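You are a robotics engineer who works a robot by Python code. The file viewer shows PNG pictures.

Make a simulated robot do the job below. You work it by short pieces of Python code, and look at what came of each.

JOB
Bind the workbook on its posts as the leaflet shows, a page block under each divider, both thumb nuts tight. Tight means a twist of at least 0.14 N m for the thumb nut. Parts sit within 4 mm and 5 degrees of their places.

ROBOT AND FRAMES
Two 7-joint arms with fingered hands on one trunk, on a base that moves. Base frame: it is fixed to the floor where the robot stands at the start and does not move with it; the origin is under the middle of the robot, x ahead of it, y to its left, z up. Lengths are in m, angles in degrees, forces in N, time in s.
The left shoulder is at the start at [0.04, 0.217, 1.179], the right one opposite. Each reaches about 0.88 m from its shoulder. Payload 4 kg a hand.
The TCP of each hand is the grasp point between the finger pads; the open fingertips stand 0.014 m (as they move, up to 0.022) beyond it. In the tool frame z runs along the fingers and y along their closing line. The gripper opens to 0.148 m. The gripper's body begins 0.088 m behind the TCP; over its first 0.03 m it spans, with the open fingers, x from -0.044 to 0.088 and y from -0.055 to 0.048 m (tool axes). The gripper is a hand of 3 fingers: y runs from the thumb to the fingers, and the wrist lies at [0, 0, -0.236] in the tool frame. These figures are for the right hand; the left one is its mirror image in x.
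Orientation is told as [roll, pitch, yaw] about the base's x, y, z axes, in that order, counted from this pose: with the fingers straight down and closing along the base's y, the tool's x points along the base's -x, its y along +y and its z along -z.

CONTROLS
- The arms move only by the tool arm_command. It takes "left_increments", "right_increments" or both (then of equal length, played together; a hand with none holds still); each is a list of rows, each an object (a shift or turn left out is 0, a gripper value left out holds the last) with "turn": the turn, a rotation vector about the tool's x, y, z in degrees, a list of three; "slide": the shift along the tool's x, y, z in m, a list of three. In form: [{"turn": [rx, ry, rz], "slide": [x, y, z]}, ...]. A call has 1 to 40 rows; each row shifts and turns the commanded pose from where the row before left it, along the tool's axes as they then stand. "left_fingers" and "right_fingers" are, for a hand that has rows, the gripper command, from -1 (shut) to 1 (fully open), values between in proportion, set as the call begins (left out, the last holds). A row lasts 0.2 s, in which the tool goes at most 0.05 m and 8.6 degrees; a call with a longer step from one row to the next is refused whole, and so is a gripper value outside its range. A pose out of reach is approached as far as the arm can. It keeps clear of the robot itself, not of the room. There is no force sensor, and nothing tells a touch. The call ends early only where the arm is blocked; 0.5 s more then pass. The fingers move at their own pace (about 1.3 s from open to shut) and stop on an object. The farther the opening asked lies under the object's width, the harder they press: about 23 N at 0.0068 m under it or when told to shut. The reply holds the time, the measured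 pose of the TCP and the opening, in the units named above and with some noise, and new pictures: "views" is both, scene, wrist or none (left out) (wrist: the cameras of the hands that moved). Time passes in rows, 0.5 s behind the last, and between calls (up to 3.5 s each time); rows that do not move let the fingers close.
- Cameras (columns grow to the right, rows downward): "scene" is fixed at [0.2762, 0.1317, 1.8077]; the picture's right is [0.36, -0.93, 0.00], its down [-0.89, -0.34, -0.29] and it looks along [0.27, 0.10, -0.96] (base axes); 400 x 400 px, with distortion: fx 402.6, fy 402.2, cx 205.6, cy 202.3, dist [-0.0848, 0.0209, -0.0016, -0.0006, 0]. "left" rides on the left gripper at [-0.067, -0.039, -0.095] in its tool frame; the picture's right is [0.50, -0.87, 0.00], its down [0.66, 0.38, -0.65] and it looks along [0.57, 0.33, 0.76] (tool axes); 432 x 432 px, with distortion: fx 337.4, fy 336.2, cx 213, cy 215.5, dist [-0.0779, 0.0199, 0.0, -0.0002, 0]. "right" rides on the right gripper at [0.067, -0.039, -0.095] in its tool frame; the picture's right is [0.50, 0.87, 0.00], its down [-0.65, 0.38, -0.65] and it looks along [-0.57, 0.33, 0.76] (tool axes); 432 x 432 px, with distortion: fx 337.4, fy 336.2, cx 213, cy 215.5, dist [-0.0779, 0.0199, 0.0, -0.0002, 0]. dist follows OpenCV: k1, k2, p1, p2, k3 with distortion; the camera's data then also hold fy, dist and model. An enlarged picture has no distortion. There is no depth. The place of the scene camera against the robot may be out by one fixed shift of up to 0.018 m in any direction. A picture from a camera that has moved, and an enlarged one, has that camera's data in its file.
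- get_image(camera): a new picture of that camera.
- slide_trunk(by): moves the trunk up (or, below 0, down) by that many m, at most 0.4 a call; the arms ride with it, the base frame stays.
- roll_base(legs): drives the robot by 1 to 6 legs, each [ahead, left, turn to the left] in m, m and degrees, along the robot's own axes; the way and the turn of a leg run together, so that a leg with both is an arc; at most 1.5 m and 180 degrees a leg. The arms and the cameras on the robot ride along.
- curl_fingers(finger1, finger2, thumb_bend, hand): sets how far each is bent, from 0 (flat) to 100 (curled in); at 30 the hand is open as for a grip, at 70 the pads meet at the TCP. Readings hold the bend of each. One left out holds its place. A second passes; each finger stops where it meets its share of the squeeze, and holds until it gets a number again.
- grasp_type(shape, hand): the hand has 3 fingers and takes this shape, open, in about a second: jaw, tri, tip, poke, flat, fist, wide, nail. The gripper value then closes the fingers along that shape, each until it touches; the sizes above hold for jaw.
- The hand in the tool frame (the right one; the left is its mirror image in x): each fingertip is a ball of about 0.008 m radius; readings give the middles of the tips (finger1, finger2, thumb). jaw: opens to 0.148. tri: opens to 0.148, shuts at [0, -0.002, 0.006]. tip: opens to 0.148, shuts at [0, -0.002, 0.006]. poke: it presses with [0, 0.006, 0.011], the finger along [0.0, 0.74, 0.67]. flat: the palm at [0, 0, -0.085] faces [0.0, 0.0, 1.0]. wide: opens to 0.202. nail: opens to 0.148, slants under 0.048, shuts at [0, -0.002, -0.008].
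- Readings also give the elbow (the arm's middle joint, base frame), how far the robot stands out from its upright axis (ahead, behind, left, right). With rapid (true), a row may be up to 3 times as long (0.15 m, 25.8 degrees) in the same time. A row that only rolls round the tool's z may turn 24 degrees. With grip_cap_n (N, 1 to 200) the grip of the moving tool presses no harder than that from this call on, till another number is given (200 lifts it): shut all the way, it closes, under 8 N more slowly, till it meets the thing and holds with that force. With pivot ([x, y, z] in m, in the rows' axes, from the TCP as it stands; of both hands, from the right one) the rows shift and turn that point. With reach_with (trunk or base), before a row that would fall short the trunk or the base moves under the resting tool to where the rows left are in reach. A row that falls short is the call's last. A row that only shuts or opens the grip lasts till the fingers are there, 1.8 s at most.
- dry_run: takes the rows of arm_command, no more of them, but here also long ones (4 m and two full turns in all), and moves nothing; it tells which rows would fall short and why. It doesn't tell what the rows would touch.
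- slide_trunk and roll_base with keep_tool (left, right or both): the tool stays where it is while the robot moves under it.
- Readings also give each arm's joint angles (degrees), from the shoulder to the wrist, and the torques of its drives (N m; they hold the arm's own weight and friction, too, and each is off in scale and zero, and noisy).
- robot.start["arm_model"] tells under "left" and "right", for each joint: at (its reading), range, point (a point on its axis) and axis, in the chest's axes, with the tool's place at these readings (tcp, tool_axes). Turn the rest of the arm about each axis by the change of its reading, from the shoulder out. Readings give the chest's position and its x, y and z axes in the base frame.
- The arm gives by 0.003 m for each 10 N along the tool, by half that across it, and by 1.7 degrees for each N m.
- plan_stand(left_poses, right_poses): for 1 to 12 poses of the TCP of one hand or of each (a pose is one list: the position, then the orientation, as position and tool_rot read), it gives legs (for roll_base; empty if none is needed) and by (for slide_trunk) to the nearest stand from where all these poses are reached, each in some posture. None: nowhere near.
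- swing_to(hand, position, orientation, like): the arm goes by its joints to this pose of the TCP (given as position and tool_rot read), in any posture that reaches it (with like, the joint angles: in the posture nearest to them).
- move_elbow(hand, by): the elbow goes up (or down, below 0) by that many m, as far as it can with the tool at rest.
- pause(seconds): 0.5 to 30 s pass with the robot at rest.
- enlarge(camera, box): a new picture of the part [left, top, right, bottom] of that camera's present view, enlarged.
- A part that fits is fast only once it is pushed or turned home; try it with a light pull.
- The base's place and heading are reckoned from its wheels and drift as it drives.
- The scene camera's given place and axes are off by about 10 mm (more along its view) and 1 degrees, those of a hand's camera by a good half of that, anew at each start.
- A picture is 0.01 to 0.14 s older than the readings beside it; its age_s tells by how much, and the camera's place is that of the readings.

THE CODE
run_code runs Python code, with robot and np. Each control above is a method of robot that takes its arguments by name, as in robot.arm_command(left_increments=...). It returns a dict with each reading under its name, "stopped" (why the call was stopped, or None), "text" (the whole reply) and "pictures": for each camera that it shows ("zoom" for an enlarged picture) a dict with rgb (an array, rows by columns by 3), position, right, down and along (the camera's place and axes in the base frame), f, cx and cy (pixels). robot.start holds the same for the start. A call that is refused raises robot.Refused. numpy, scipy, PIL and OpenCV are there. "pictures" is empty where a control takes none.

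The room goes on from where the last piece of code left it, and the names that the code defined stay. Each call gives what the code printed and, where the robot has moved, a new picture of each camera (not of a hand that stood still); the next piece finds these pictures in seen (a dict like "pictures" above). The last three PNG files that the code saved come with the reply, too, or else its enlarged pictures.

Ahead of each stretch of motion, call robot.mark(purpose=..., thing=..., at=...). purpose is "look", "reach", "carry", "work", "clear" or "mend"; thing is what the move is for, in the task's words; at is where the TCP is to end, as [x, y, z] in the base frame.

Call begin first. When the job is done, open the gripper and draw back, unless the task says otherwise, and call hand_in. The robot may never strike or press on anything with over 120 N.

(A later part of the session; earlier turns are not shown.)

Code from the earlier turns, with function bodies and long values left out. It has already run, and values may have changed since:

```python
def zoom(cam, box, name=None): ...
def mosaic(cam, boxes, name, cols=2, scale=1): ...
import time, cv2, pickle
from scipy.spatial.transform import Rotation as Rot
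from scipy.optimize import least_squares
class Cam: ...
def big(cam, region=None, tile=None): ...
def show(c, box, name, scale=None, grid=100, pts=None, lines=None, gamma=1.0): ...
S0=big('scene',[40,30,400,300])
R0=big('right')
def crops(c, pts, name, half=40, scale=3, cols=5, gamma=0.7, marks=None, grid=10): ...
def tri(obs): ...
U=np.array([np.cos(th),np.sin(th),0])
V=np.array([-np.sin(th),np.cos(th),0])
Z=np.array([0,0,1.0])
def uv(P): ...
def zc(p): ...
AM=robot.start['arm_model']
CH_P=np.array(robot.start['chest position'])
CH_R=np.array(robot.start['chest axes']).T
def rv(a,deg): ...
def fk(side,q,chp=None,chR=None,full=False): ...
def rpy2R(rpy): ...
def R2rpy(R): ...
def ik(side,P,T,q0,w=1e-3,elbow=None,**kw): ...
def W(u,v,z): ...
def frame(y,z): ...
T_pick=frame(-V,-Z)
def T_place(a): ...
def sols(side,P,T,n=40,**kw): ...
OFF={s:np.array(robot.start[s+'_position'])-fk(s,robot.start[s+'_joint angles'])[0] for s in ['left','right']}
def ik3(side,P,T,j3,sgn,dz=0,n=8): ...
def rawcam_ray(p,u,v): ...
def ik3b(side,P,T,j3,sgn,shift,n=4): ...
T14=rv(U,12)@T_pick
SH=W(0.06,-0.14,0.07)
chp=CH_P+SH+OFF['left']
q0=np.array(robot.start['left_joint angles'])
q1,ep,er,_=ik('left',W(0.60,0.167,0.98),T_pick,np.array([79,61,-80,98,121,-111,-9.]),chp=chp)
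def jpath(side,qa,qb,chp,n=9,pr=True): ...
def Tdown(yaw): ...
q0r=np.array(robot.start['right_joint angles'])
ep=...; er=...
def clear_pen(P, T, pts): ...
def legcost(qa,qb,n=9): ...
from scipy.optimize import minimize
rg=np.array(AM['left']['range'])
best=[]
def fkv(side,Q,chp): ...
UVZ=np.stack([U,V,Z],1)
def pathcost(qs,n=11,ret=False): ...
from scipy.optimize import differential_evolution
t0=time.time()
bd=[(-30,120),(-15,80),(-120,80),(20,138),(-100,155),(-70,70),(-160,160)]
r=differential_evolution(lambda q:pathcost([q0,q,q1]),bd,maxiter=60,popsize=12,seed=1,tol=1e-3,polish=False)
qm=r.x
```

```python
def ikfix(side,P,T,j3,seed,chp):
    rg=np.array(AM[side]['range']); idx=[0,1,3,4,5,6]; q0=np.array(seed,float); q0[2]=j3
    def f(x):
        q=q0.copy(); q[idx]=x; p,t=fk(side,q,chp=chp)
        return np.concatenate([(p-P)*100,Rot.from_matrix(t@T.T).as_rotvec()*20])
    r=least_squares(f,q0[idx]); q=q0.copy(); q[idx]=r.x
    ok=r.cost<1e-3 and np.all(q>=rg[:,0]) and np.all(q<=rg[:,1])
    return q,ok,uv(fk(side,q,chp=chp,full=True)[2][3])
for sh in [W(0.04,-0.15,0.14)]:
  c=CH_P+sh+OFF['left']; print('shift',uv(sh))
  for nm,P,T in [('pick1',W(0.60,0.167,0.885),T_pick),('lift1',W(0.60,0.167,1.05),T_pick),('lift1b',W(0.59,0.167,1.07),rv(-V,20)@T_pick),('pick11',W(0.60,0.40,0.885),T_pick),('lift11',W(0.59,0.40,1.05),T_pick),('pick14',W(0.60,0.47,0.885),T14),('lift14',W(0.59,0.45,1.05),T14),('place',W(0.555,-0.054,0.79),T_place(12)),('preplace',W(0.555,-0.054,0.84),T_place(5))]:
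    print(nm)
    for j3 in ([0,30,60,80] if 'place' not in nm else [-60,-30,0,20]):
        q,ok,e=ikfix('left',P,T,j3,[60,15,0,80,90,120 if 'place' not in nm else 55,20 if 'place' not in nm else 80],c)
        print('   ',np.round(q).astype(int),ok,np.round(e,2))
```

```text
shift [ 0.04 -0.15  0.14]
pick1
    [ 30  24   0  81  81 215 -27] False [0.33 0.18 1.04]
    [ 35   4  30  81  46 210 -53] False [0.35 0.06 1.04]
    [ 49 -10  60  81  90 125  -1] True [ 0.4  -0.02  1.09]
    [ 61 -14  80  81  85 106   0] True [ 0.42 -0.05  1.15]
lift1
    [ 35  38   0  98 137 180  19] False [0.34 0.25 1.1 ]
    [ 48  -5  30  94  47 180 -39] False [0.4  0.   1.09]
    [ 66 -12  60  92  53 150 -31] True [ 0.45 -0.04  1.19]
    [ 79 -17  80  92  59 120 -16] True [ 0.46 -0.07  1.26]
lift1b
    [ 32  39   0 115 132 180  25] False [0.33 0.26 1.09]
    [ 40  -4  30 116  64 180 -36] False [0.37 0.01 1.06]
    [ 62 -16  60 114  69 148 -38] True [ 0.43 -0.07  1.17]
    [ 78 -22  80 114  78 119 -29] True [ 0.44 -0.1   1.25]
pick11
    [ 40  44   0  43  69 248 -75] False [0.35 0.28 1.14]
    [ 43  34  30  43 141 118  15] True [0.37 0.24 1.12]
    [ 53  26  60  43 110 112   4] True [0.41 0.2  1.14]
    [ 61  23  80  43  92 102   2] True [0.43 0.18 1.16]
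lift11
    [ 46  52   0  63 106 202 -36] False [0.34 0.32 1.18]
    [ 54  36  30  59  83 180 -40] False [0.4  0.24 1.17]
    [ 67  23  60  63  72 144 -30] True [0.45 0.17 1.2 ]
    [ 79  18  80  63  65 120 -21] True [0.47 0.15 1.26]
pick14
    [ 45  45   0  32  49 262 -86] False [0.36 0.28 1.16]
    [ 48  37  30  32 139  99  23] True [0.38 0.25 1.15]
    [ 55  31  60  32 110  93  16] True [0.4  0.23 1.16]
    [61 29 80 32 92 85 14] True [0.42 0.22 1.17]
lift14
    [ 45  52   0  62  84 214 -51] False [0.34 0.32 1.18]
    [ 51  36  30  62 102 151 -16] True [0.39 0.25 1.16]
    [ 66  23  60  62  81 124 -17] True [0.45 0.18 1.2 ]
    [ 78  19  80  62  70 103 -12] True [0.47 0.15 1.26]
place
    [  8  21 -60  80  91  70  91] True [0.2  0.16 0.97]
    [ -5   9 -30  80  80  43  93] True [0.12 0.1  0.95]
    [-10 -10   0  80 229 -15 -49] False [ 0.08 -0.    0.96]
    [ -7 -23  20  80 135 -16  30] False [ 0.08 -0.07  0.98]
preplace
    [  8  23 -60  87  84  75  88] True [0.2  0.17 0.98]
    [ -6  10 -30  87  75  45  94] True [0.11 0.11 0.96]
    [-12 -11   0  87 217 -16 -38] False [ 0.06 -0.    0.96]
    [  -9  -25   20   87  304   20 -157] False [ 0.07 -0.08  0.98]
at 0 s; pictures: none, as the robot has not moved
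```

```python
from scipy.spatial.transform import Slerp
def rows_from(P0,T0,poses):
    rows=[]; P,T=np.array(P0,float),np.array(T0)
    for Pn,Tn in poses:
        rows.append({'slide':(T.T@(Pn-P)).tolist(),'turn':np.degrees(Rot.from_matrix(T.T@Tn).as_rotvec()).tolist()}); P,T=np.array(Pn,float),Tn
    return rows
SH=W(0.05,-0.15,0.12); chp=CH_P+SH+OFF['left']
qa,ok,e=ikfix('left',W(0.60,0.284,0.98),T_pick,70,[60,15,0,80,90,120,20],chp); print(np.round(qa),ok,e)
jpath('left',q0,qa,chp)
ql,ok,e=ikfix('left',W(0.60,0.284,1.06),T_pick,75,[60,15,0,80,90,120,20],chp); print(np.round(ql),ok,e)
qp,ok,e=ikfix('left',W(0.52,-0.03,0.93),T_place(10),-50,[10,15,0,80,90,55,80],chp); print(np.round(qp),ok,e)
jpath('left',ql,qp,chp)
qr,ok,e=ikfix('left',W(0.49,-0.054,0.86),T_place(12),-45,[10,15,0,80,90,55,80],chp); print(np.round(qr),ok,e)
qb,ok,e=ikfix('left',W(0.60,0.377,0.98),T_pick,-70,[70,60,0,80,120,-110,-30],chp); print(np.round(qb),ok,e)
jpath('left',qr,qb,chp)
Ps=np.array(robot.start['left_position']); Ts=rpy2R(robot.start['left_tool_rot'])
poses=[(Ps*0.5+0.5*(W(0.60,0.284,0.98)-SH),Tdown(-85)),(W(0.60,0.284,0.98)-SH,T_pick),(W(0.60,0.284,0.885)-SH,T_pick),(W(0.60,0.284,1.06)-SH,T_pick),(W(0.54,0.0,0.98)-SH,T_place(20)),(W(0.555,-0.054,0.79)-SH,T_place(12))]
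print(robot.dry_run(left_increments=rows_from(Ps,Ts,poses))['text'])
poses[0]=(poses[0][0],Tdown(95))
print(robot.dry_run(left_increments=rows_from(Ps,Ts,poses))['text'])
```

```text
[ 66.   2.  70.  82.  69. 133. -25.] True [0.4668 0.0455 1.1568]
0.0 tcp [0.28 0.3  1.18] z [ 0. -0. -1.] wrist [0.28 0.3  1.41] elb [0.49 0.12 1.35] 0.0
0.12 tcp [0.31 0.33 1.18] z [-0.03  0.08 -1.  ] wrist [0.32 0.31 1.41] elb [0.49 0.11 1.33] 0.04
0.25 tcp [0.35 0.36 1.17] z [-0.04  0.15 -0.99] wrist [0.36 0.33 1.41] elb [0.49 0.1  1.3 ] 0.07
0.38 tcp [0.4  0.38 1.16] z [-0.04  0.19 -0.98] wrist [0.41 0.33 1.39] elb [0.49 0.09 1.28] 0.09
0.5 tcp [0.45 0.38 1.14] z [-0.02  0.21 -0.98] wrist [0.45 0.33 1.37] elb [0.49 0.08 1.25] 0.1
0.62 tcp [0.49 0.37 1.11] z [-0.    0.2  -0.98] wrist [0.5  0.33 1.34] elb [0.49 0.07 1.23] 0.1
0.75 tcp [0.54 0.35 1.07] z [ 0.01  0.16 -0.99] wrist [0.54 0.32 1.31] elb [0.48 0.06 1.2 ] 0.08
0.88 tcp [0.57 0.32 1.03] z [ 0.01  0.09 -1.  ] wrist [0.57 0.3  1.26] elb [0.48 0.05 1.18] 0.05
1.0 tcp [0.6  0.28 0.98] z [ 0.  0. -1.] wrist [0.6  0.28 1.22] elb [0.47 0.05 1.16] 0.0
[ 79.   0.  75.  84.  56. 130. -29.] True [0.4895 0.0341 1.2372]
[ -2.  30. -50. 121.  98.  79.  57.] True [0.1629 0.2199 0.9705]
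0.0 tcp [0.6  0.28 1.06] z [-0. -0. -1.] wrist [0.6  0.28 1.3 ] elb [0.49 0.03 1.24] 0.0
0.12 tcp [0.57 0.37 1.09] z [-0.07  0.37 -0.93] wrist [0.58 0.28 1.31] elb [0.48 0.06 1.18] 0.1
0.25 tcp [0.55 0.42 1.14] z [-0.1   0.69 -0.71] wrist [0.58 0.26 1.31] elb [0.45 0.08 1.13] 0.16
0.38 tcp [0.57 0.42 1.2 ] z [-0.04  0.91 -0.41] wrist [0.58 0.21 1.29] elb [0.42 0.1  1.08] 0.2
0.5 tcp [0.6  0.38 1.23] z [ 0.14  0.99 -0.09] wrist [0.57 0.14 1.25] elb [0.38 0.12 1.04] 0.19
0.62 tcp [0.64 0.29 1.21] z [0.41 0.9  0.13] wrist [0.55 0.08 1.18] elb [0.34 0.15 1.01] 0.16
0.75 tcp [0.66 0.18 1.15] z [0.71 0.68 0.2 ] wrist [0.49 0.03 1.1 ] elb [0.28 0.17 0.98] 0.14
0.88 tcp [0.62 0.07 1.04] z [0.93 0.35 0.08] wrist [ 0.4  -0.01  1.02] elb [0.22 0.19 0.97] 0.1
1.0 tcp [ 0.52 -0.03  0.93] z [ 0.98  0.   -0.17] wrist [ 0.29 -0.03  0.97] elb [0.16 0.22 0.97] 0.0
[-10.  21. -45. 110.  91.  67.  67.] True [0.1058 0.1755 0.9514]
[  66.   70.  -70.   66.  115. -102.  -54.] True [0.3224 0.3666 1.2462]
0.0 tcp [ 0.49 -0.05  0.86] z [ 0.98  0.   -0.21] wrist [ 0.26 -0.05  0.91] elb [0.11 0.18 0.95] 0.0
0.12 tcp [ 0.54 -0.1   0.88] z [ 0.94 -0.32 -0.08] wrist [ 0.32 -0.03  0.9 ] elb [0.17 0.2  0.96] 0.07
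0.25 tcp [ 0.57 -0.13  0.88] z [ 0.81 -0.59 -0.1 ] wrist [0.38 0.01 0.91] elb [0.22 0.23 0.99] 0.11
0.38 tcp [ 0.59 -0.12  0.87] z [ 0.63 -0.74 -0.24] wrist [0.45 0.06 0.93] elb [0.27 0.25 1.02] 0.12
0.5 tcp [ 0.62 -0.07  0.85] z [ 0.47 -0.75 -0.46] wrist [0.51 0.11 0.96] elb [0.31 0.28 1.06] 0.13
0.62 tcp [0.64 0.02 0.85] z [ 0.35 -0.64 -0.68] wrist [0.56 0.17 1.01] elb [0.33 0.3  1.11] 0.13
0.75 tcp [0.65 0.13 0.87] z [ 0.24 -0.44 -0.86] wrist [0.59 0.23 1.07] elb [0.34 0.32 1.16] 0.12
0.88 tcp [0.64 0.26 0.92] z [ 0.13 -0.21 -0.97] wrist [0.61 0.3  1.14] elb [0.34 0.35 1.21] 0.08
1.0 tcp [0.6  0.38 0.98] z [-0. -0. -1.] wrist [0.6  0.38 1.22] elb [0.32 0.37 1.25] 0.0
left hand would fall short: row 5, 6 (row 5: the arm would meet the other arm; short by 0.175 m and 64.0 degrees; another posture of the arm reaches the last pose; with reach_with the robot looks for a place from which the rows are in reach)
left fingertips at the last pose, as now bent (base frame): [[0.469, 0.242, 0.629], [0.491, 0.102, 0.629], [0.505, 0.176, 0.75]]
left hand would fall short: row 1, 2, 3, 4, 5, 6 (row 1: joint 6, 7 at its end (1 is at the shoulder); short by 0.007 m and 3.0 degrees; another posture of the arm reaches the last pose; with reach_with the robot looks for a place from which the rows are in reach)
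left fingertips at the last pose, as now bent (base frame): [[0.469, 0.242, 0.629], [0.491, 0.102, 0.629], [0.505, 0.176, 0.75]]
at 0 s; pictures: scene
```

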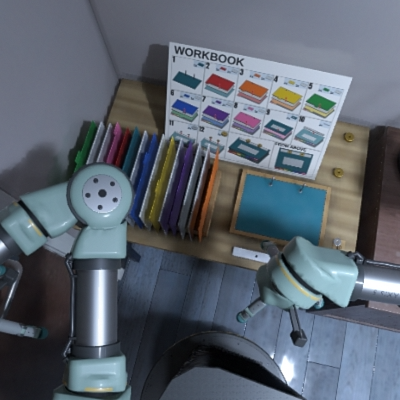

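```python
LOG=[]
ST={}
def upd(r,pr=True):
    global last
    last=r
    for k,v in r.items():
        if k not in('pictures','text'): ST[k]=v
    LOG.append({k:v for k,v in r.items() if k!='pictures'})
    if pr: rep(r)
    return r
def pose(side): return np.array(ST[side+'_position'],float),rpy2R(ST[side+'_tool_rot'])
def rep(r=None,sides=('left','right')):
    if r is not None and r.get('stopped'): print('STOPPED',r['stopped'])
    print('t',ST['t'],'trunk',ST['trunk travel left (down, up)'],'base',ST['robot x, y, heading'])
    for s in sides:
        print(s,'uvz',uv(ST[s+'_position']),'rot',ST[s+'_tool_rot'],'gap',ST[s+'_finger_gap'],'q',ST[s+'_joint angles'],'elb',np.round(uv(ST[s+'_elbow']),3))
upd(robot.start,False)
robot.mark(purpose='reach',thing='page block',at=W(0.60,0.284,0.885).tolist())
b=W(0.05,-0.15,0)
r=upd(robot.roll_base(legs=[[round(b[0],4),round(b[1],4),0]])); print(r['text'][:300])
r=upd(robot.slide_trunk(by=0.12))
print(r['text'])
```

```text
t 1.9 trunk [-0.35, 0.156] base [0.074, -0.1394, -0.1]
left uvz [0.2821 0.2981 1.0578] rot [0.0, 0.2, 0.0] gap 0.1482 q [96.4, 14.3, 65.2, 136.1, 24.0, 126.5, 71.5] elb [0.484 0.12  1.231]
right uvz [ 0.4312 -0.1828  1.0178] rot [0.0, 0.3, -0.2] gap 0.148 q [98.0, 10.1, -84.5, 110.3, -118.2, 114.8, 152.9] elb [ 0.406 -0.46   1.235]
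t: 1.9
left_position: [0.232, 0.3386, 1.0578]
left_tool_rot: [0.0, 0.2, 0.0]
left_finger_gap: 0.1482
left_shape: jaw
left_bend: [30.0, 30.0, 30.0]
left_fingertips: [[-0.0715, 0.0409, 0.0057], [0.0701, 0.0412, 0.0065], [-0.0001, -0.0821, 0.006]]
left_joint angles: [96.4, 14.3, 65.2, 136.1, 24.0, 126.
t 4.1 trunk [-0.47, 0.036] base [0.0739, -0.1393, -0.1]
left uvz [0.2818 0.2996 1.1777] rot [-0.1, 0.1, 0.0] gap 0.1482 q [96.4, 14.3, 65.3, 136.1, 24.0, 126.4, 71.4] elb [0.482 0.119 1.352]
right uvz [ 0.4325 -0.1816  1.1377] rot [-0.1, 0.3, -0.2] gap 0.148 q [97.9, 10.2, -84.5, 110.3, -118.3, 114.7, 152.9] elb [ 0.406 -0.461  1.352]
t: 4.1
left_position: [0.2315, 0.34, 1.1777]
left_tool_rot: [-0.1, 0.1, 0.0]
left_finger_gap: 0.1482
left_shape: jaw
left_bend: [30.0, 30.0, 30.0]
left_fingertips: [[-0.0715, 0.0409, 0.0057], [0.0701, 0.0412, 0.0065], [-0.0001, -0.0821, 0.006]]
left_joint angles: [96.4, 14.3, 65.3, 136.1, 24.0, 126.4, 71.4]
left_joint torques: [12.55, -1.17, -5.06, -2.41, -0.11, -0.09, 0.04]
left_elbow: [0.4578, 0.1929, 1.3524]
right_position: [0.4556, -0.1117, 1.1377]
right_tool_rot: [-0.1, 0.3, -0.2]
right_finger_gap: 0.148
right_shape: jaw
right_bend: [30.0, 30.0, 30.0]
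right_fingertips: [[0.0705, 0.0411, 0.0064], [-0.0713, 0.0413, 0.0063], [0.0, -0.0822, 0.0064]]
right_joint angles: [97.9, 10.2, -84.5, 110.3, -118.3, 114.7, 152.9]
right_joint torques: [18.55, -0.16, 6.65, 0.03, -0.11, -0.1, -0.1]
right_elbow: [0.4732, -0.3917, 1.3524]
trunk travel left (down, up): [-0.47, 0.036]
robot x, y, heading: [0.0739, -0.1393, -0.1]
stands out: [0.476, 0.276, 0.537, 0.309]
chest position: [0.0785, -0.1368, 1.299]
chest axes: [[1.0, -0.0003, -0.0044], [0.0003, 1.0, -0.0014], [0.0044, 0.0014, 1.0]]
at 4 s; pictures: scene, right, left
```

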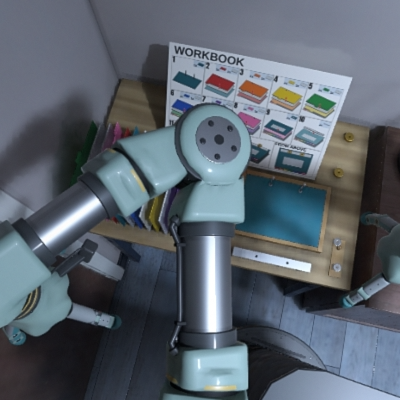

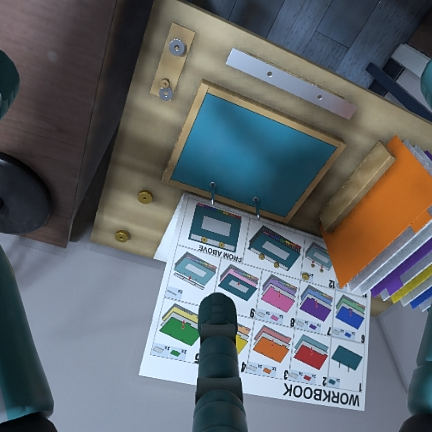

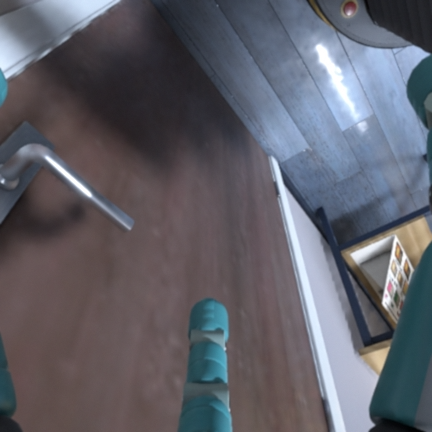

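```python
def snap(cam,region=None):
    c=big(cam,region); c.st=dict(ST); c.cam=cam; return c
S0.cam='scene'; R0.cam='right'; R0.st={k:v for k,v in robot.start.items() if k!='pictures'}
R1=snap('right',[60,0,432,420])
S1=snap('scene',[240,200,370,300])
show(R1,[400,0,2800,2700],'a.png',scale=0.5,grid=200)
show(S1,[1500,1400,2450,2000],'b.png',scale=1.2,grid=100)
Pr,Tr=pose('right')
print(robot.dry_run(right_increments=rows_from(Pr,Tr,[(W(0.56,-0.29,0.95),Tdown(35))]))['text'])
```

```text
every row is in reach
right fingertips at the last pose, as now bent (base frame): [[0.515, -0.207, 0.946], [0.631, -0.125, 0.947], [0.644, -0.266, 0.947]]
at 4 s; pictures: scene, a.png, b.png
```

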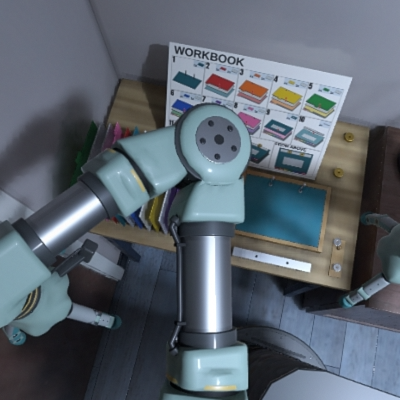

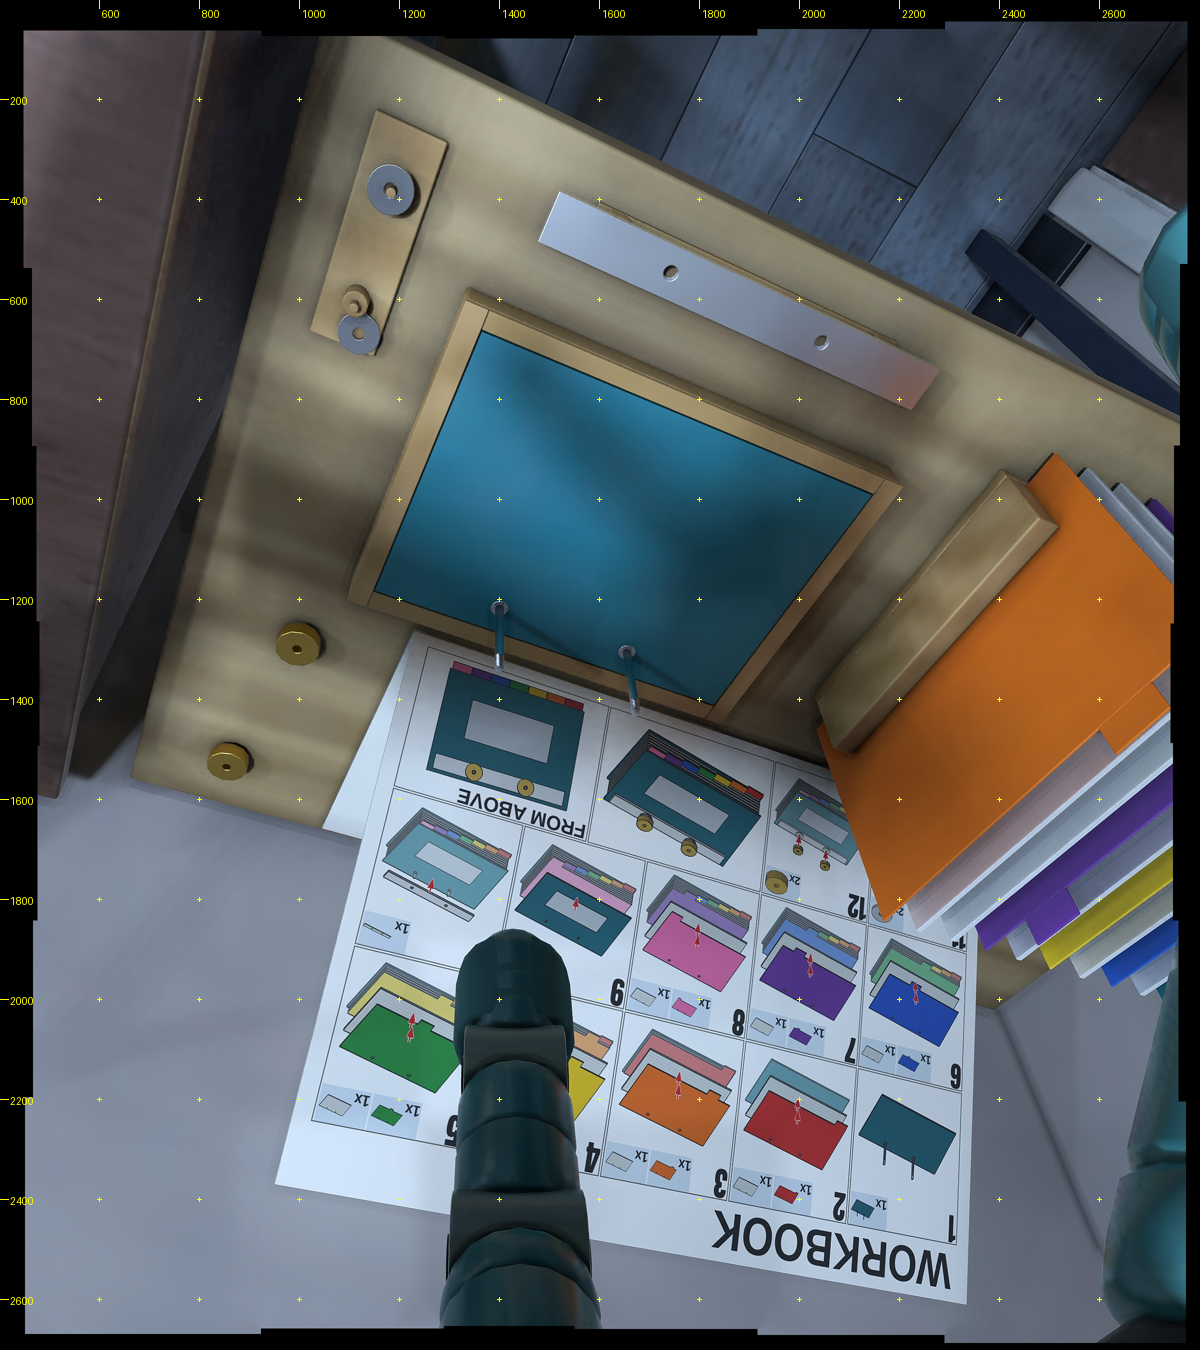

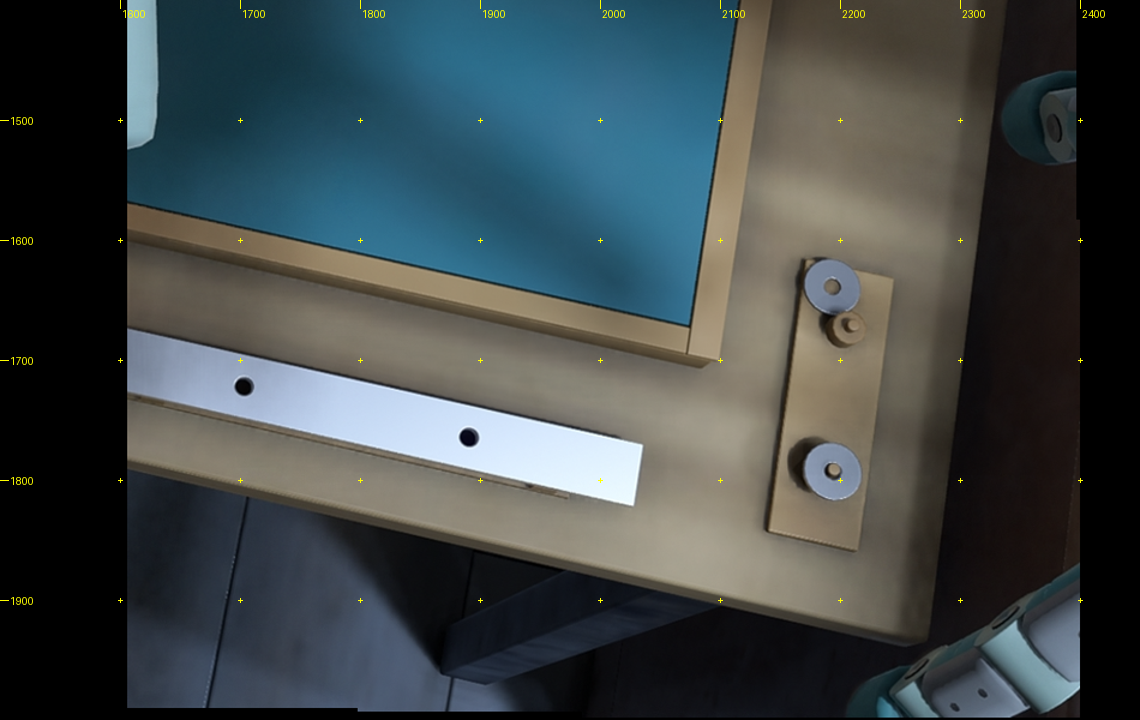

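```python
from scipy.interpolate import CubicSpline, PchipInterpolator
from scipy.spatial.transform import RotationSpline
def dense(keys,m=400,smooth=True):
    """keys: list of (P,T); returns dense samples along a rounded path"""
    Ps=np.array([k[0] for k in keys],float); Rs=Rot.from_matrix([k[1] for k in keys])
    seg=[max(np.linalg.norm(Ps[i+1]-Ps[i])/0.05,np.degrees((Rs[i].inv()*Rs[i+1]).magnitude())/8.6,1e-3) for i in range(len(keys)-1)]
    s=np.concatenate([[0],np.cumsum(seg)]); ss=np.linspace(0,s[-1],m)
    if smooth and len(keys)>2:
        Q=PchipInterpolator(s,Ps@UVZ)(ss)@UVZ.T
    else: Q=np.stack([np.interp(ss,s,Ps[:,i]) for i in range(3)],1)
    return Q,Slerp(s,Rs)(ss)
def timed(Q,R,vmax=0.04,wmax=7.5,n=None,ramp=2.5):
    d=np.maximum(np.linalg.norm(np.diff(Q,axis=0),axis=1)/vmax,np.degrees((R[:-1].inv()*R[1:]).magnitude())/wmax)+1e-9
    c=np.concatenate([[0],np.cumsum(d)]); L=c[-1]
    def prof(n):
        k=np.arange(n)+0.5; return np.minimum(1,np.minimum(k,n-k)/ramp)
    if n is None:
        n=1
        while prof(n).sum()<L: n+=1
    w=prof(n); cs=np.cumsum(w)/w.sum()*L
    P=np.stack([np.interp(cs,c,Q[:,i]) for i in range(3)],1); Rr=Slerp(c,R)(np.minimum(cs,L)).as_matrix()
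    return list(zip(P,Rr))
def plan(side,keys,start=None,smooth=True,**kw):
    P0,T0=pose(side) if start is None else start
    Q,R=dense([(P0,T0)]+list(keys),smooth=smooth)
    poses=timed(Q,R,**kw)
    return rows_from(P0,T0,poses),poses
def gval(gap): return float(np.clip(gap/0.074-1,-1,1))
rl,pl=plan('left',[(W(0.48,0.28,1.08),Tdown(-110))])
rr,pr_=plan('right',[(W(0.62,-0.25,0.99),Tdown(49))],n=len(rl))
print(len(rl),robot.dry_run(left_increments=rl,right_increments=rr)['text'])
robot.mark(purpose='reach',thing='page block',at=W(0.60,0.284,0.885).tolist())
r=upd(robot.arm_command(left_increments=rl,right_increments=rr))
print(uv(pl[-1][0]),uv(pr_[-1][0]))
```

```text
18 every row is in reach
left fingertips at the last pose, as now bent (base frame): [[0.443, 0.27, 1.077], [0.491, 0.403, 1.077], [0.352, 0.378, 1.077]]
right fingertips at the last pose, as now bent (base frame): [[0.572, -0.177, 0.987], [0.665, -0.07, 0.987], [0.711, -0.204, 0.987]]
t 8.9 trunk [-0.47, 0.036] base [0.0739, -0.1393, -0.1]
left uvz [0.478  0.2792 1.0812] rot [0.2, -0.1, -110.0] gap 0.1482 q [90.5, -4.9, 88.5, 113.1, 53.0, 111.5, 15.5] elb [ 0.486 -0.     1.314]
right uvz [ 0.6181 -0.2494  0.9924] rot [-0.1, -0.2, 48.8] gap 0.148 q [87.5, 6.9, -101.7, 66.2, -115.5, 92.8, 72.7] elb [ 0.416 -0.442  1.289]
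[0.48 0.28 1.08] [ 0.62 -0.25  0.99]
at 9 s; pictures: scene, right, left
```

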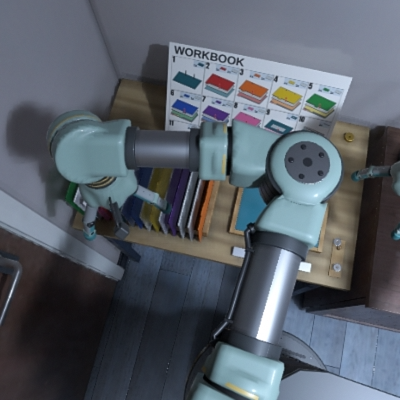

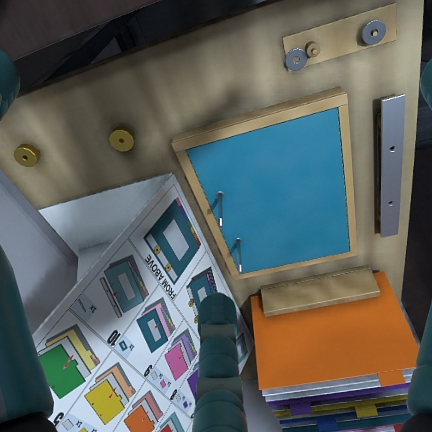

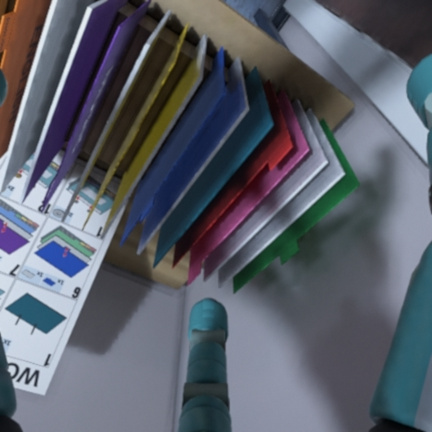

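```python
L1=snap('left'); R2=snap('right')
show(L1,[50,50,2750,2750],'a.png',scale=0.48,grid=200,gamma=0.8)
show(R2,[50,50,2750,2750],'b.png',scale=0.48,grid=200,gamma=0.8)
```

```text
at 9 s; pictures: a.png, b.png
```

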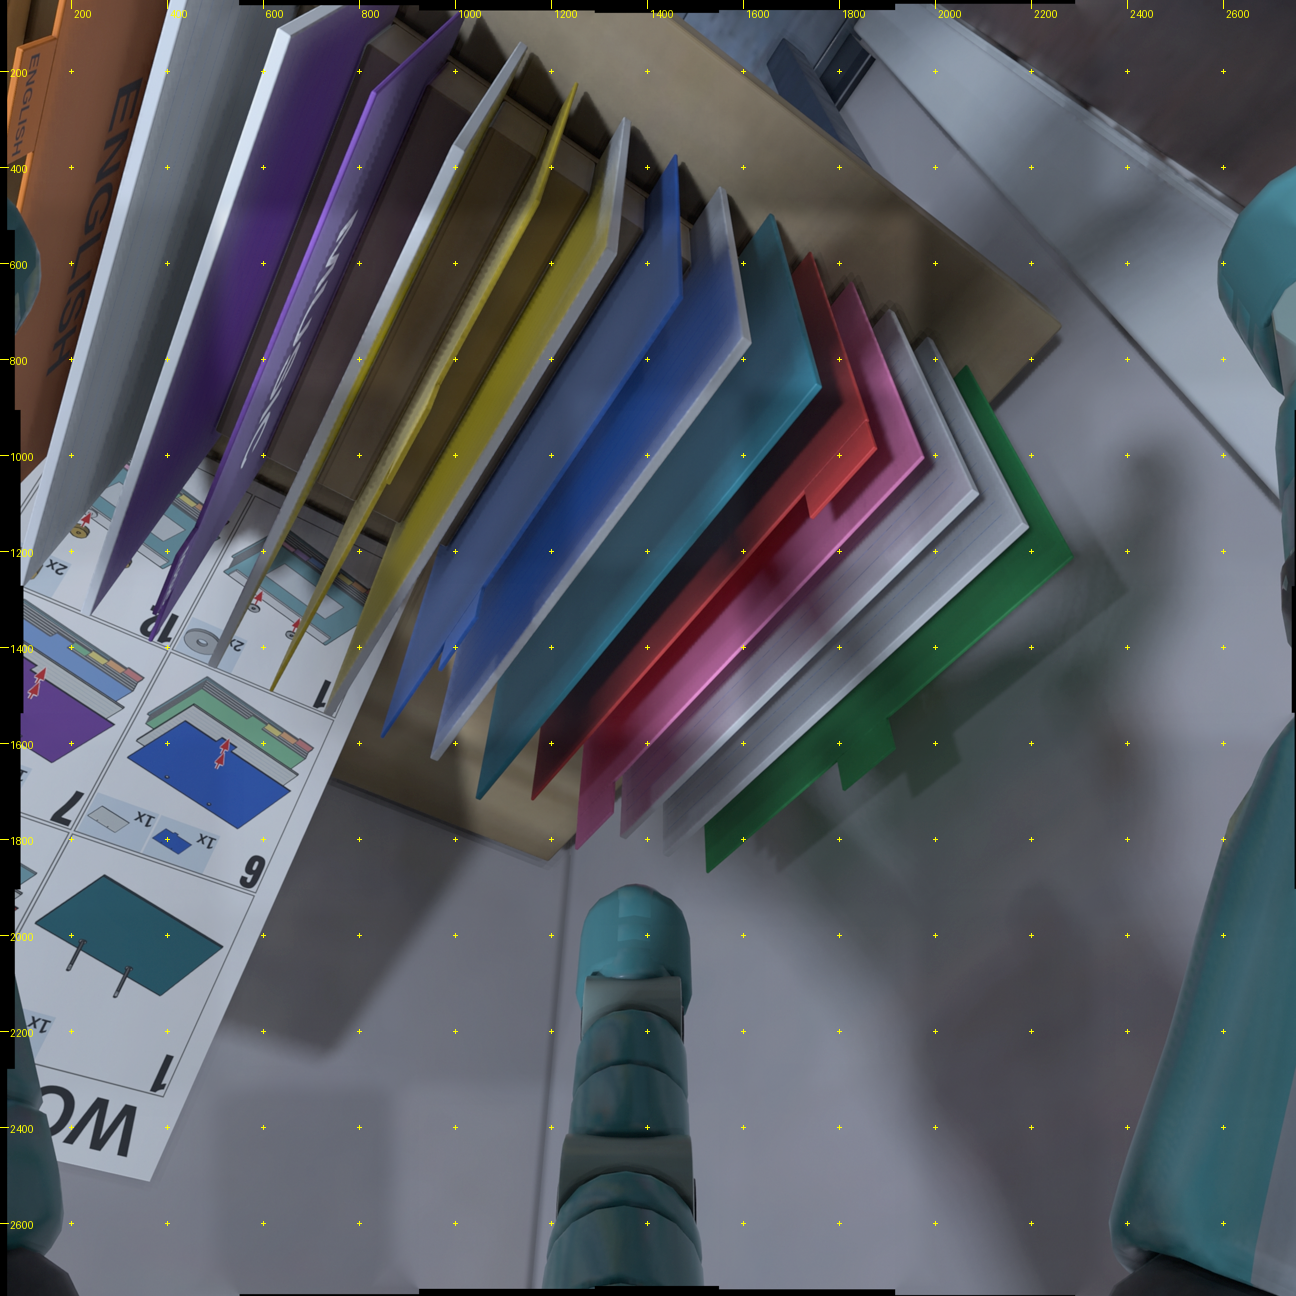

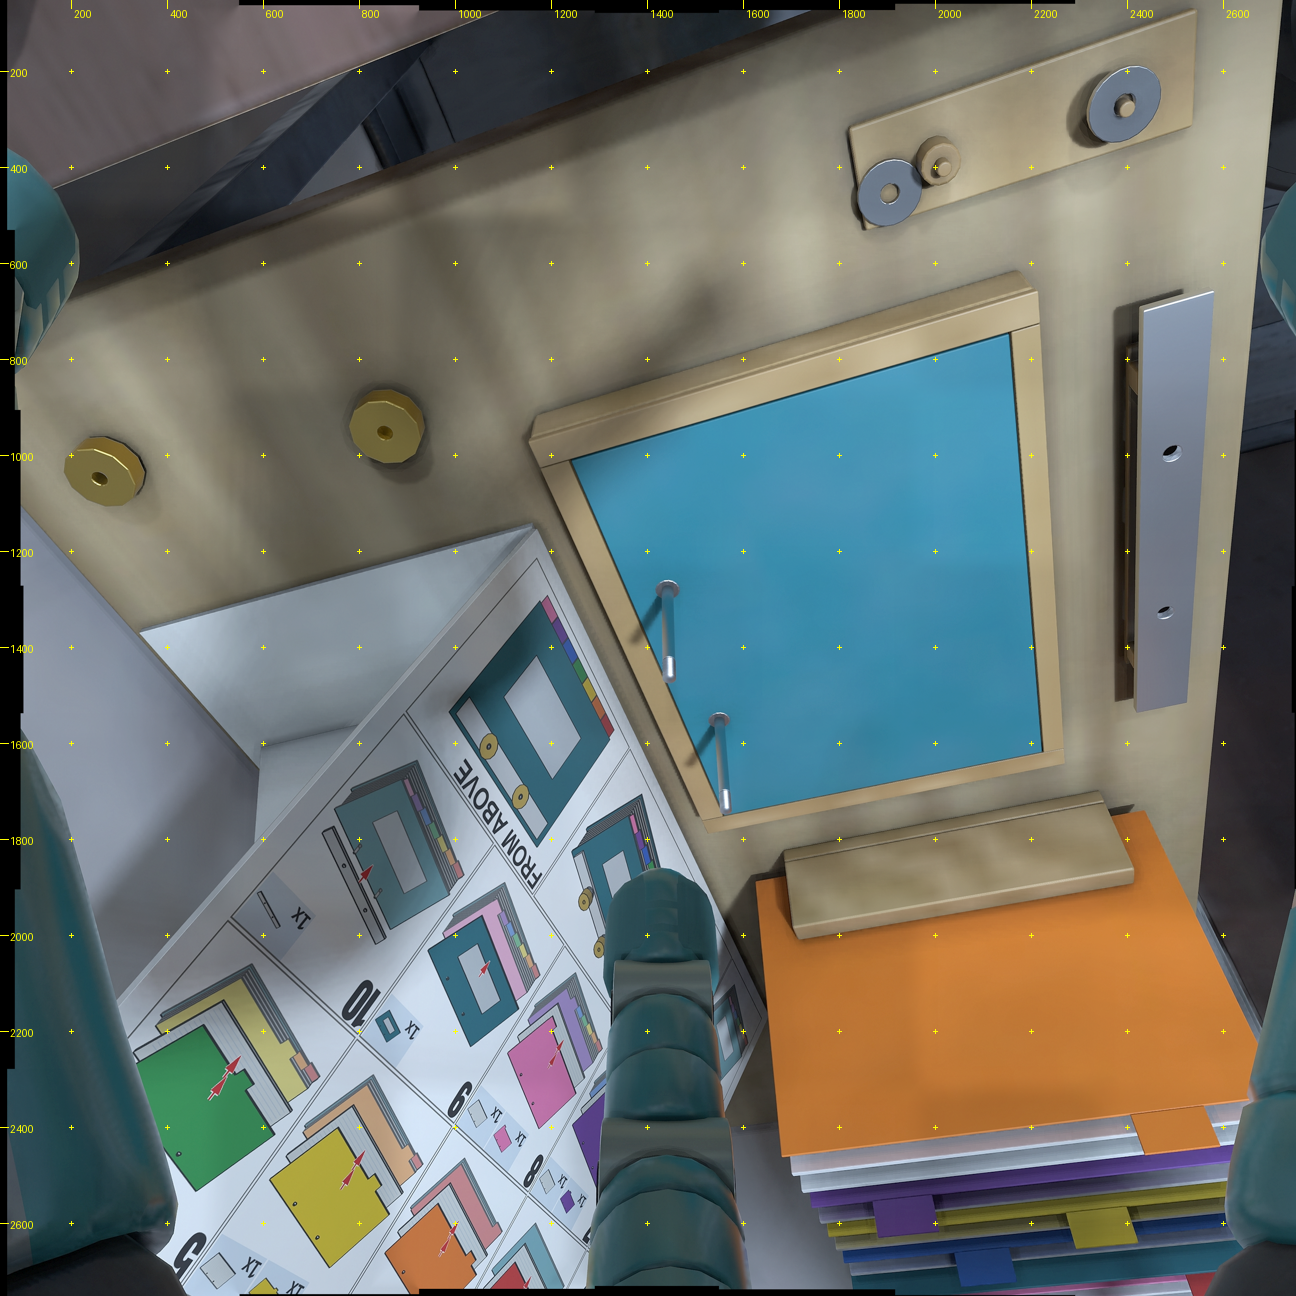

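```python
VIEWS={'S0':S0,'R0':R0,'R1':R1,'R2':R2,'L1':L1}
A=tri([(S0,(1183,432)),(R1,(2334,2608))])[0]; B=tri([(S0,(2292,643)),(R1,(952,2369))])[0]; C_=tri([(S0,(2054,1266)),(R1,(1228,1262))])[0]
print(uv(A),uv(B),uv(C_))
e1=(B-A)/np.linalg.norm(B-A); e2=C_-B; e2-=e1*(e2@e1); hh=np.linalg.norm(e2); e2/=hh; ww=np.linalg.norm(B-A)
RES=0.0004
def homog(c,A,e1,e2,res):
    K=np.array([[c.f,0,c.cx],[0,c.f,c.cy],[0,0,1]])
    return K@c.R.T@np.stack([e1*res,e2*res,A-c.pos],1)
size=(int(ww/RES)+80,int(hh/RES)+80); A0=A-40*RES*(e1+e2)
def rect(c,H): return cv2.warpPerspective(cv2.GaussianBlur(c.img,(0,0),0.8),H,size,flags=cv2.INTER_LINEAR|cv2.WARP_INVERSE_MAP)
HS={k:homog(c,A0,e1,e2,RES) for k,c in VIEWS.items()}
ref=cv2.cvtColor(rect(S0,HS['S0']),cv2.COLOR_RGB2GRAY)
sift=cv2.SIFT_create(contrastThreshold=0.02)
kr,dr=sift.detectAndCompute(ref,None)
corn=cv2.goodFeaturesToTrack(ref,260,0.03,30)[:,0]
def leaf_match(k,c,H):
    g=cv2.cvtColor(rect(c,H),cv2.COLOR_RGB2GRAY)
    kk,dd=sift.detectAndCompute(g,None)
    ms=[a for a,b in cv2.BFMatcher().knnMatch(dr,dd,k=2) if a.distance<0.85*b.distance]
    a=np.array([kr[m.queryIdx].pt for m in ms]); b=np.array([kk[m.trainIdx].pt for m in ms])
    ok=np.linalg.norm(a-b,axis=1)<90
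    Hc,inl=cv2.findHomography(a[ok],b[ok],cv2.RANSAC,2.0)
    H=H@Hc; g=cv2.cvtColor(rect(c,H),cv2.COLOR_RGB2GRAY); out={}
    for i,(x,y) in enumerate(corn):
        x,y=int(x),int(y); h=16; s=5
        if x<40+h or y<40+h or x>size[0]-40-h or y>size[1]-40-h: continue
        m=cv2.matchTemplate(g[y-h-s:y+h+s+1,x-h-s:x+h+s+1],ref[y-h:y+h+1,x-h:x+h+1],cv2.TM_CCOEFF_NORMED)
        j,i2=np.unravel_index(m.argmax(),m.shape)
        if m.max()<0.9 or j in(0,2*s) or i2 in (0,2*s): continue
        dx=0.5*(m[j,i2-1]-m[j,i2+1])/(m[j,i2-1]-2*m[j,i2]+m[j,i2+1]); dy=0.5*(m[j-1,i2]-m[j+1,i2])/(m[j-1,i2]-2*m[j,i2]+m[j+1,i2])
        if np.hypot(i2-s+dx,j-s+dy)>2: continue
        q=H@[x+i2-s+dx,y+j-s+dy,1]; out[i]=q[:2]/q[2]
    print(k,inl.sum(),len(out)); return out
OBS={}
def addobs(name,view,px,sig=1.0): OBS.setdefault(name,{})[view]=(np.array(px,float),sig)
for k in ['R0','R1','R2','L1']:
    for i,q in leaf_match(k,VIEWS[k],HS[k]).items():
        if i%2 and k!='L1' and 'lf%d'%i not in OBS: continue
        addobs('lf%d'%i,k,q,1.5); x,y=corn[i].astype(int); s=HS['S0']@[x,y,1]; addobs('lf%d'%i,'S0',s[:2]/s[2],1.0)
print(len(OBS))
MAN={'S0':dict(postL=(1788,1293.5),postR=(1967.5,1332.5),cFL=(1644.5,1227.5),cFR=(2126.5,1329),cNL=(1572.5,1561.5),cNR=(2075,1672),holeL=(1703.2,1721.8),holeR=(1890.5,1764),nut1=(2202.5,1219),nut2=(2270.5,1005),w1=(2193.3,1639),w2=(2194,1792)),
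 'R0':dict(postL=(1048.7,1588.5),postR=(715.5,1496.5),cFL=(1287.5,1700),cFR=(402,1460),cNL=(1554,1248.5),cNR=(479,877),holeL=(1351,902.5),holeR=(931,738),nut1=(274.5,1577.5),w1=(208,876.5)),
 'R1':dict(postL=(1654,1305),postR=(1399,1217),cFL=(1828,1412),cFR=(1146,1183),cNL=(2147,991),cNR=(1364,660),holeL=(2044,685),holeR=(1742,546),nut1=(994,1298),nut2=(853,1535),w1=(1118,667),w2=(1182,381)),
 'R2':dict(postL=(1550,1551),postR=(1442,1279),cFL=(1562,1749),cFR=(1238,1009),cNL=(2226,1618),cNR=(2158,744),holeL=(2478,1327),holeR=(2493,995),nut1=(853,951),nut2=(258,1048),w1=(1904,453),w2=(2393,269))}
crops(R1,list(MAN['R1'].values()),'a.png',half=30,scale=4,cols=6); crops(R2,list(MAN['R2'].values()),'b.png',half=30,scale=4,cols=6)
S0.img=np.where(((S1.img.sum(2)>0)&(np.arange(2800)[None,:]>1720)&(np.arange(2800)[:,None]>1560)&(np.arange(2800)[None,:]<2300))[...,None],S1.img,S0.img)
crops(S0,list(MAN['S0'].values()),'c.png',half=30,scale=4,cols=6)
```

```text
[0.8997 0.3058 1.0075] [ 0.8972 -0.1319  1.0037] [ 0.7309 -0.13    0.7361]
R0 307 107
R1 590 188
R2 285 100
L1 118 33
122
at 9 s; pictures: a.png, b.png, c.png
```

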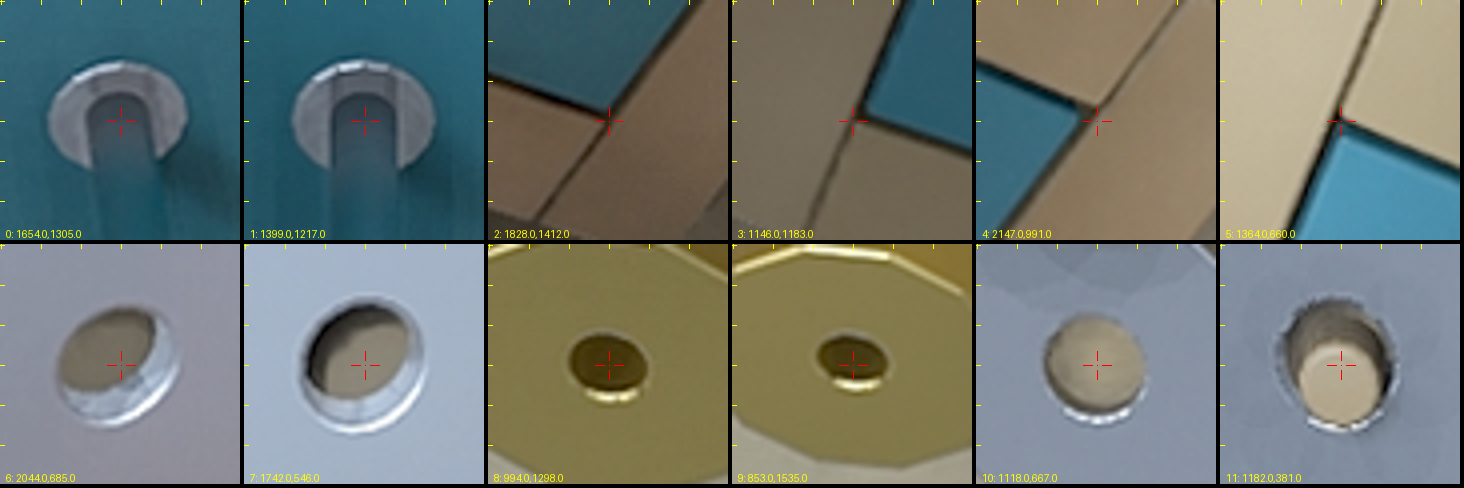

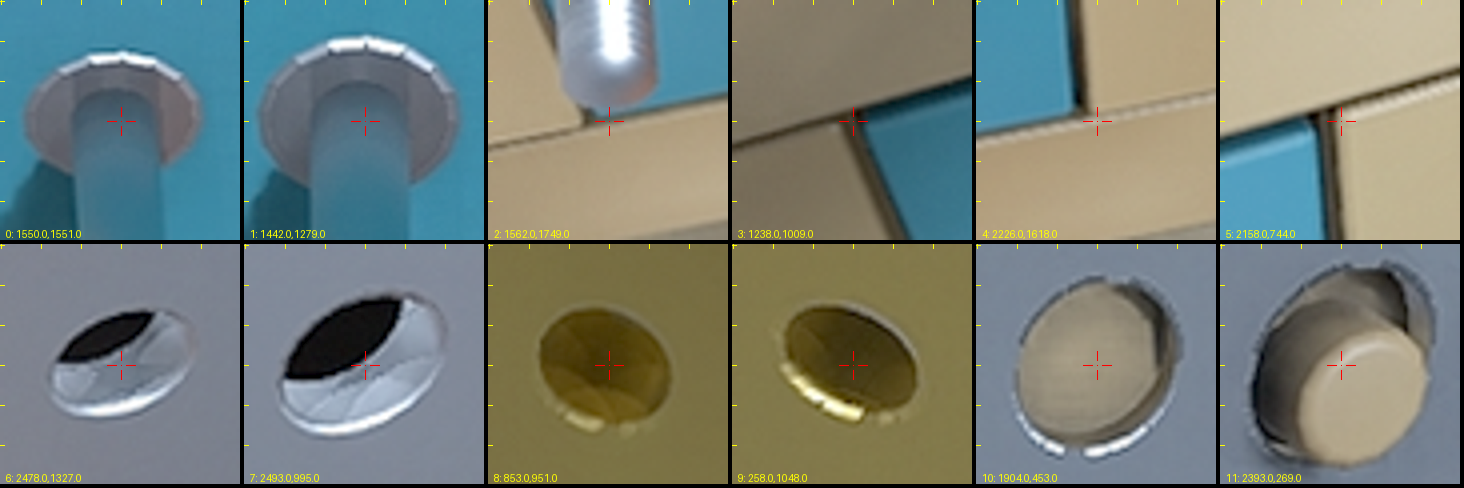

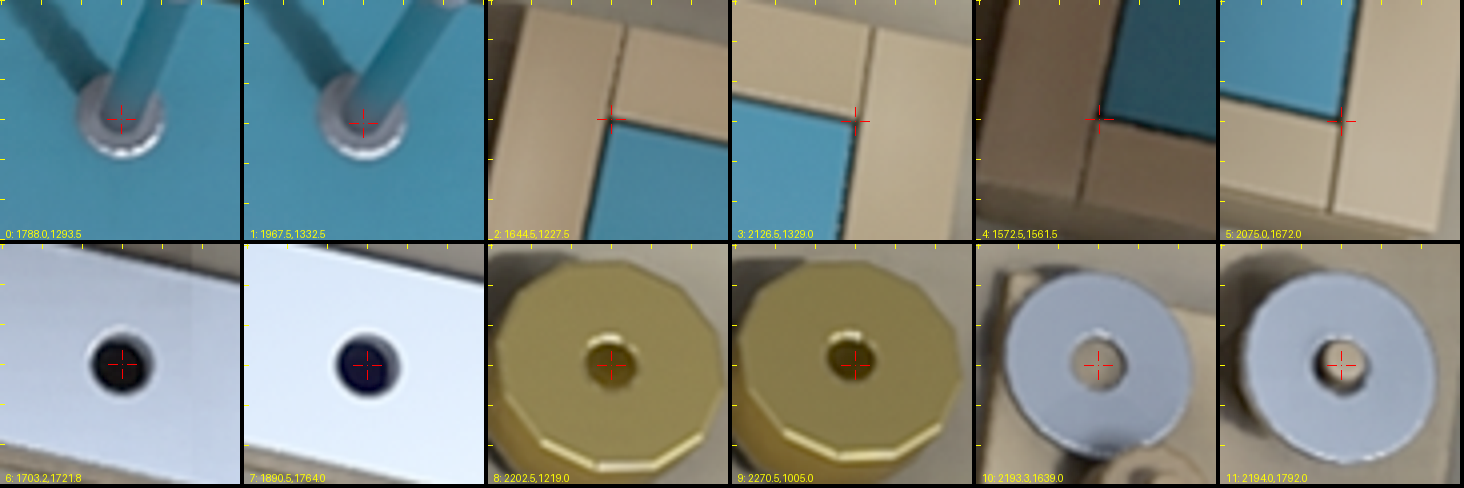

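```python
MAN['R1']=dict(postL=(1653.3,1304.3),postR=(1398.8,1216.4),cFL=(1827.5,1412),cFR=(1146.5,1182),cNL=(2146.5,988),cNR=(1364,659),holeL=(2043.5,685.5),holeR=(1741.3,546),nut1=(994,1298.5),nut2=(853,1534.3),w1=(1117.5,667.7),w2=(1181.3,380.7))
MAN['R2']=dict(postL=(1548,1550.5),postR=(1440.4,1278),cFL=(1556,1750),cFR=(1235.5,1009),cNL=(2223,1616.5),cNR=(2157,741),holeL=(2478,1326.5),holeR=(2492.5,994.7),nut1=(852,952),nut2=(257,1047),w1=(1904,453.5),w2=(2393,268))
MAN['S0'].update(postL=(1788,1292.5),postR=(1967.3,1332),nut1=(2202.5,1218),nut2=(2269.7,1003),w1=(2193.3,1638.5),w2=(2193.7,1791.8),cNR=(2075,1672.3))
MAN['R0'].update(cFL=(1286.5,1700),cFR=(400.5,1460),cNL=(1555.5,1247.5),holeL=(1351,902)); del MAN['R0']['cNR'],MAN['R0']['holeR']
RL=dict(n2=(648,113),n3=(828,243),n4=(1003,357),n5=(1172,468),n6=(1330,568),n7=(1473,675),n8=(1608,765),n9=(1760,855),n10t=(1877,985),n11=(1973,1006),n12=(2087,1078),n13=(2190,1148),n14=(2287,1213),
 f2=(240,1330),f3=(362,1385),f4=(495,1440),f5=(618,1490),f6=(738,1540),f7=(848,1588),f8=(958,1632),f9=(1048,1717),f10=(1160,1718),f11t=(1254,1820),f12=(1350,1797),f13=(1440,1835),f14=(1524,1870),tFL=(1193,1843),tNL=(2262,730))
RS=dict(f14=(722,905),f13=(773,917),f12=(826,926),f11t=(870,920),f10=(933,950),f9=(985,942),f8=(1040,970),f7=(1095,981),f6=(1148,993),f5=(1203,1004),f4=(1257,1015),f3=(1311,1026),f2=(1367,1038),f1=(1422,1049),f0=(1478,1060),
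 n7=(948,1472),n6=(1007,1484),n5=(1065,1498),n4=(1121,1513),n3=(1180,1525),n2=(1237,1540),n1=(1295,1553),tFL=(895,652))
crops(L1,list(RL.values()),'a.png',half=25,scale=4,cols=7,gamma=0.6); crops(S0,list(RS.values()),'b.png',half=20,scale=5,cols=7,gamma=0.6)
```

```text
at 9 s; pictures: a.png, b.png
```

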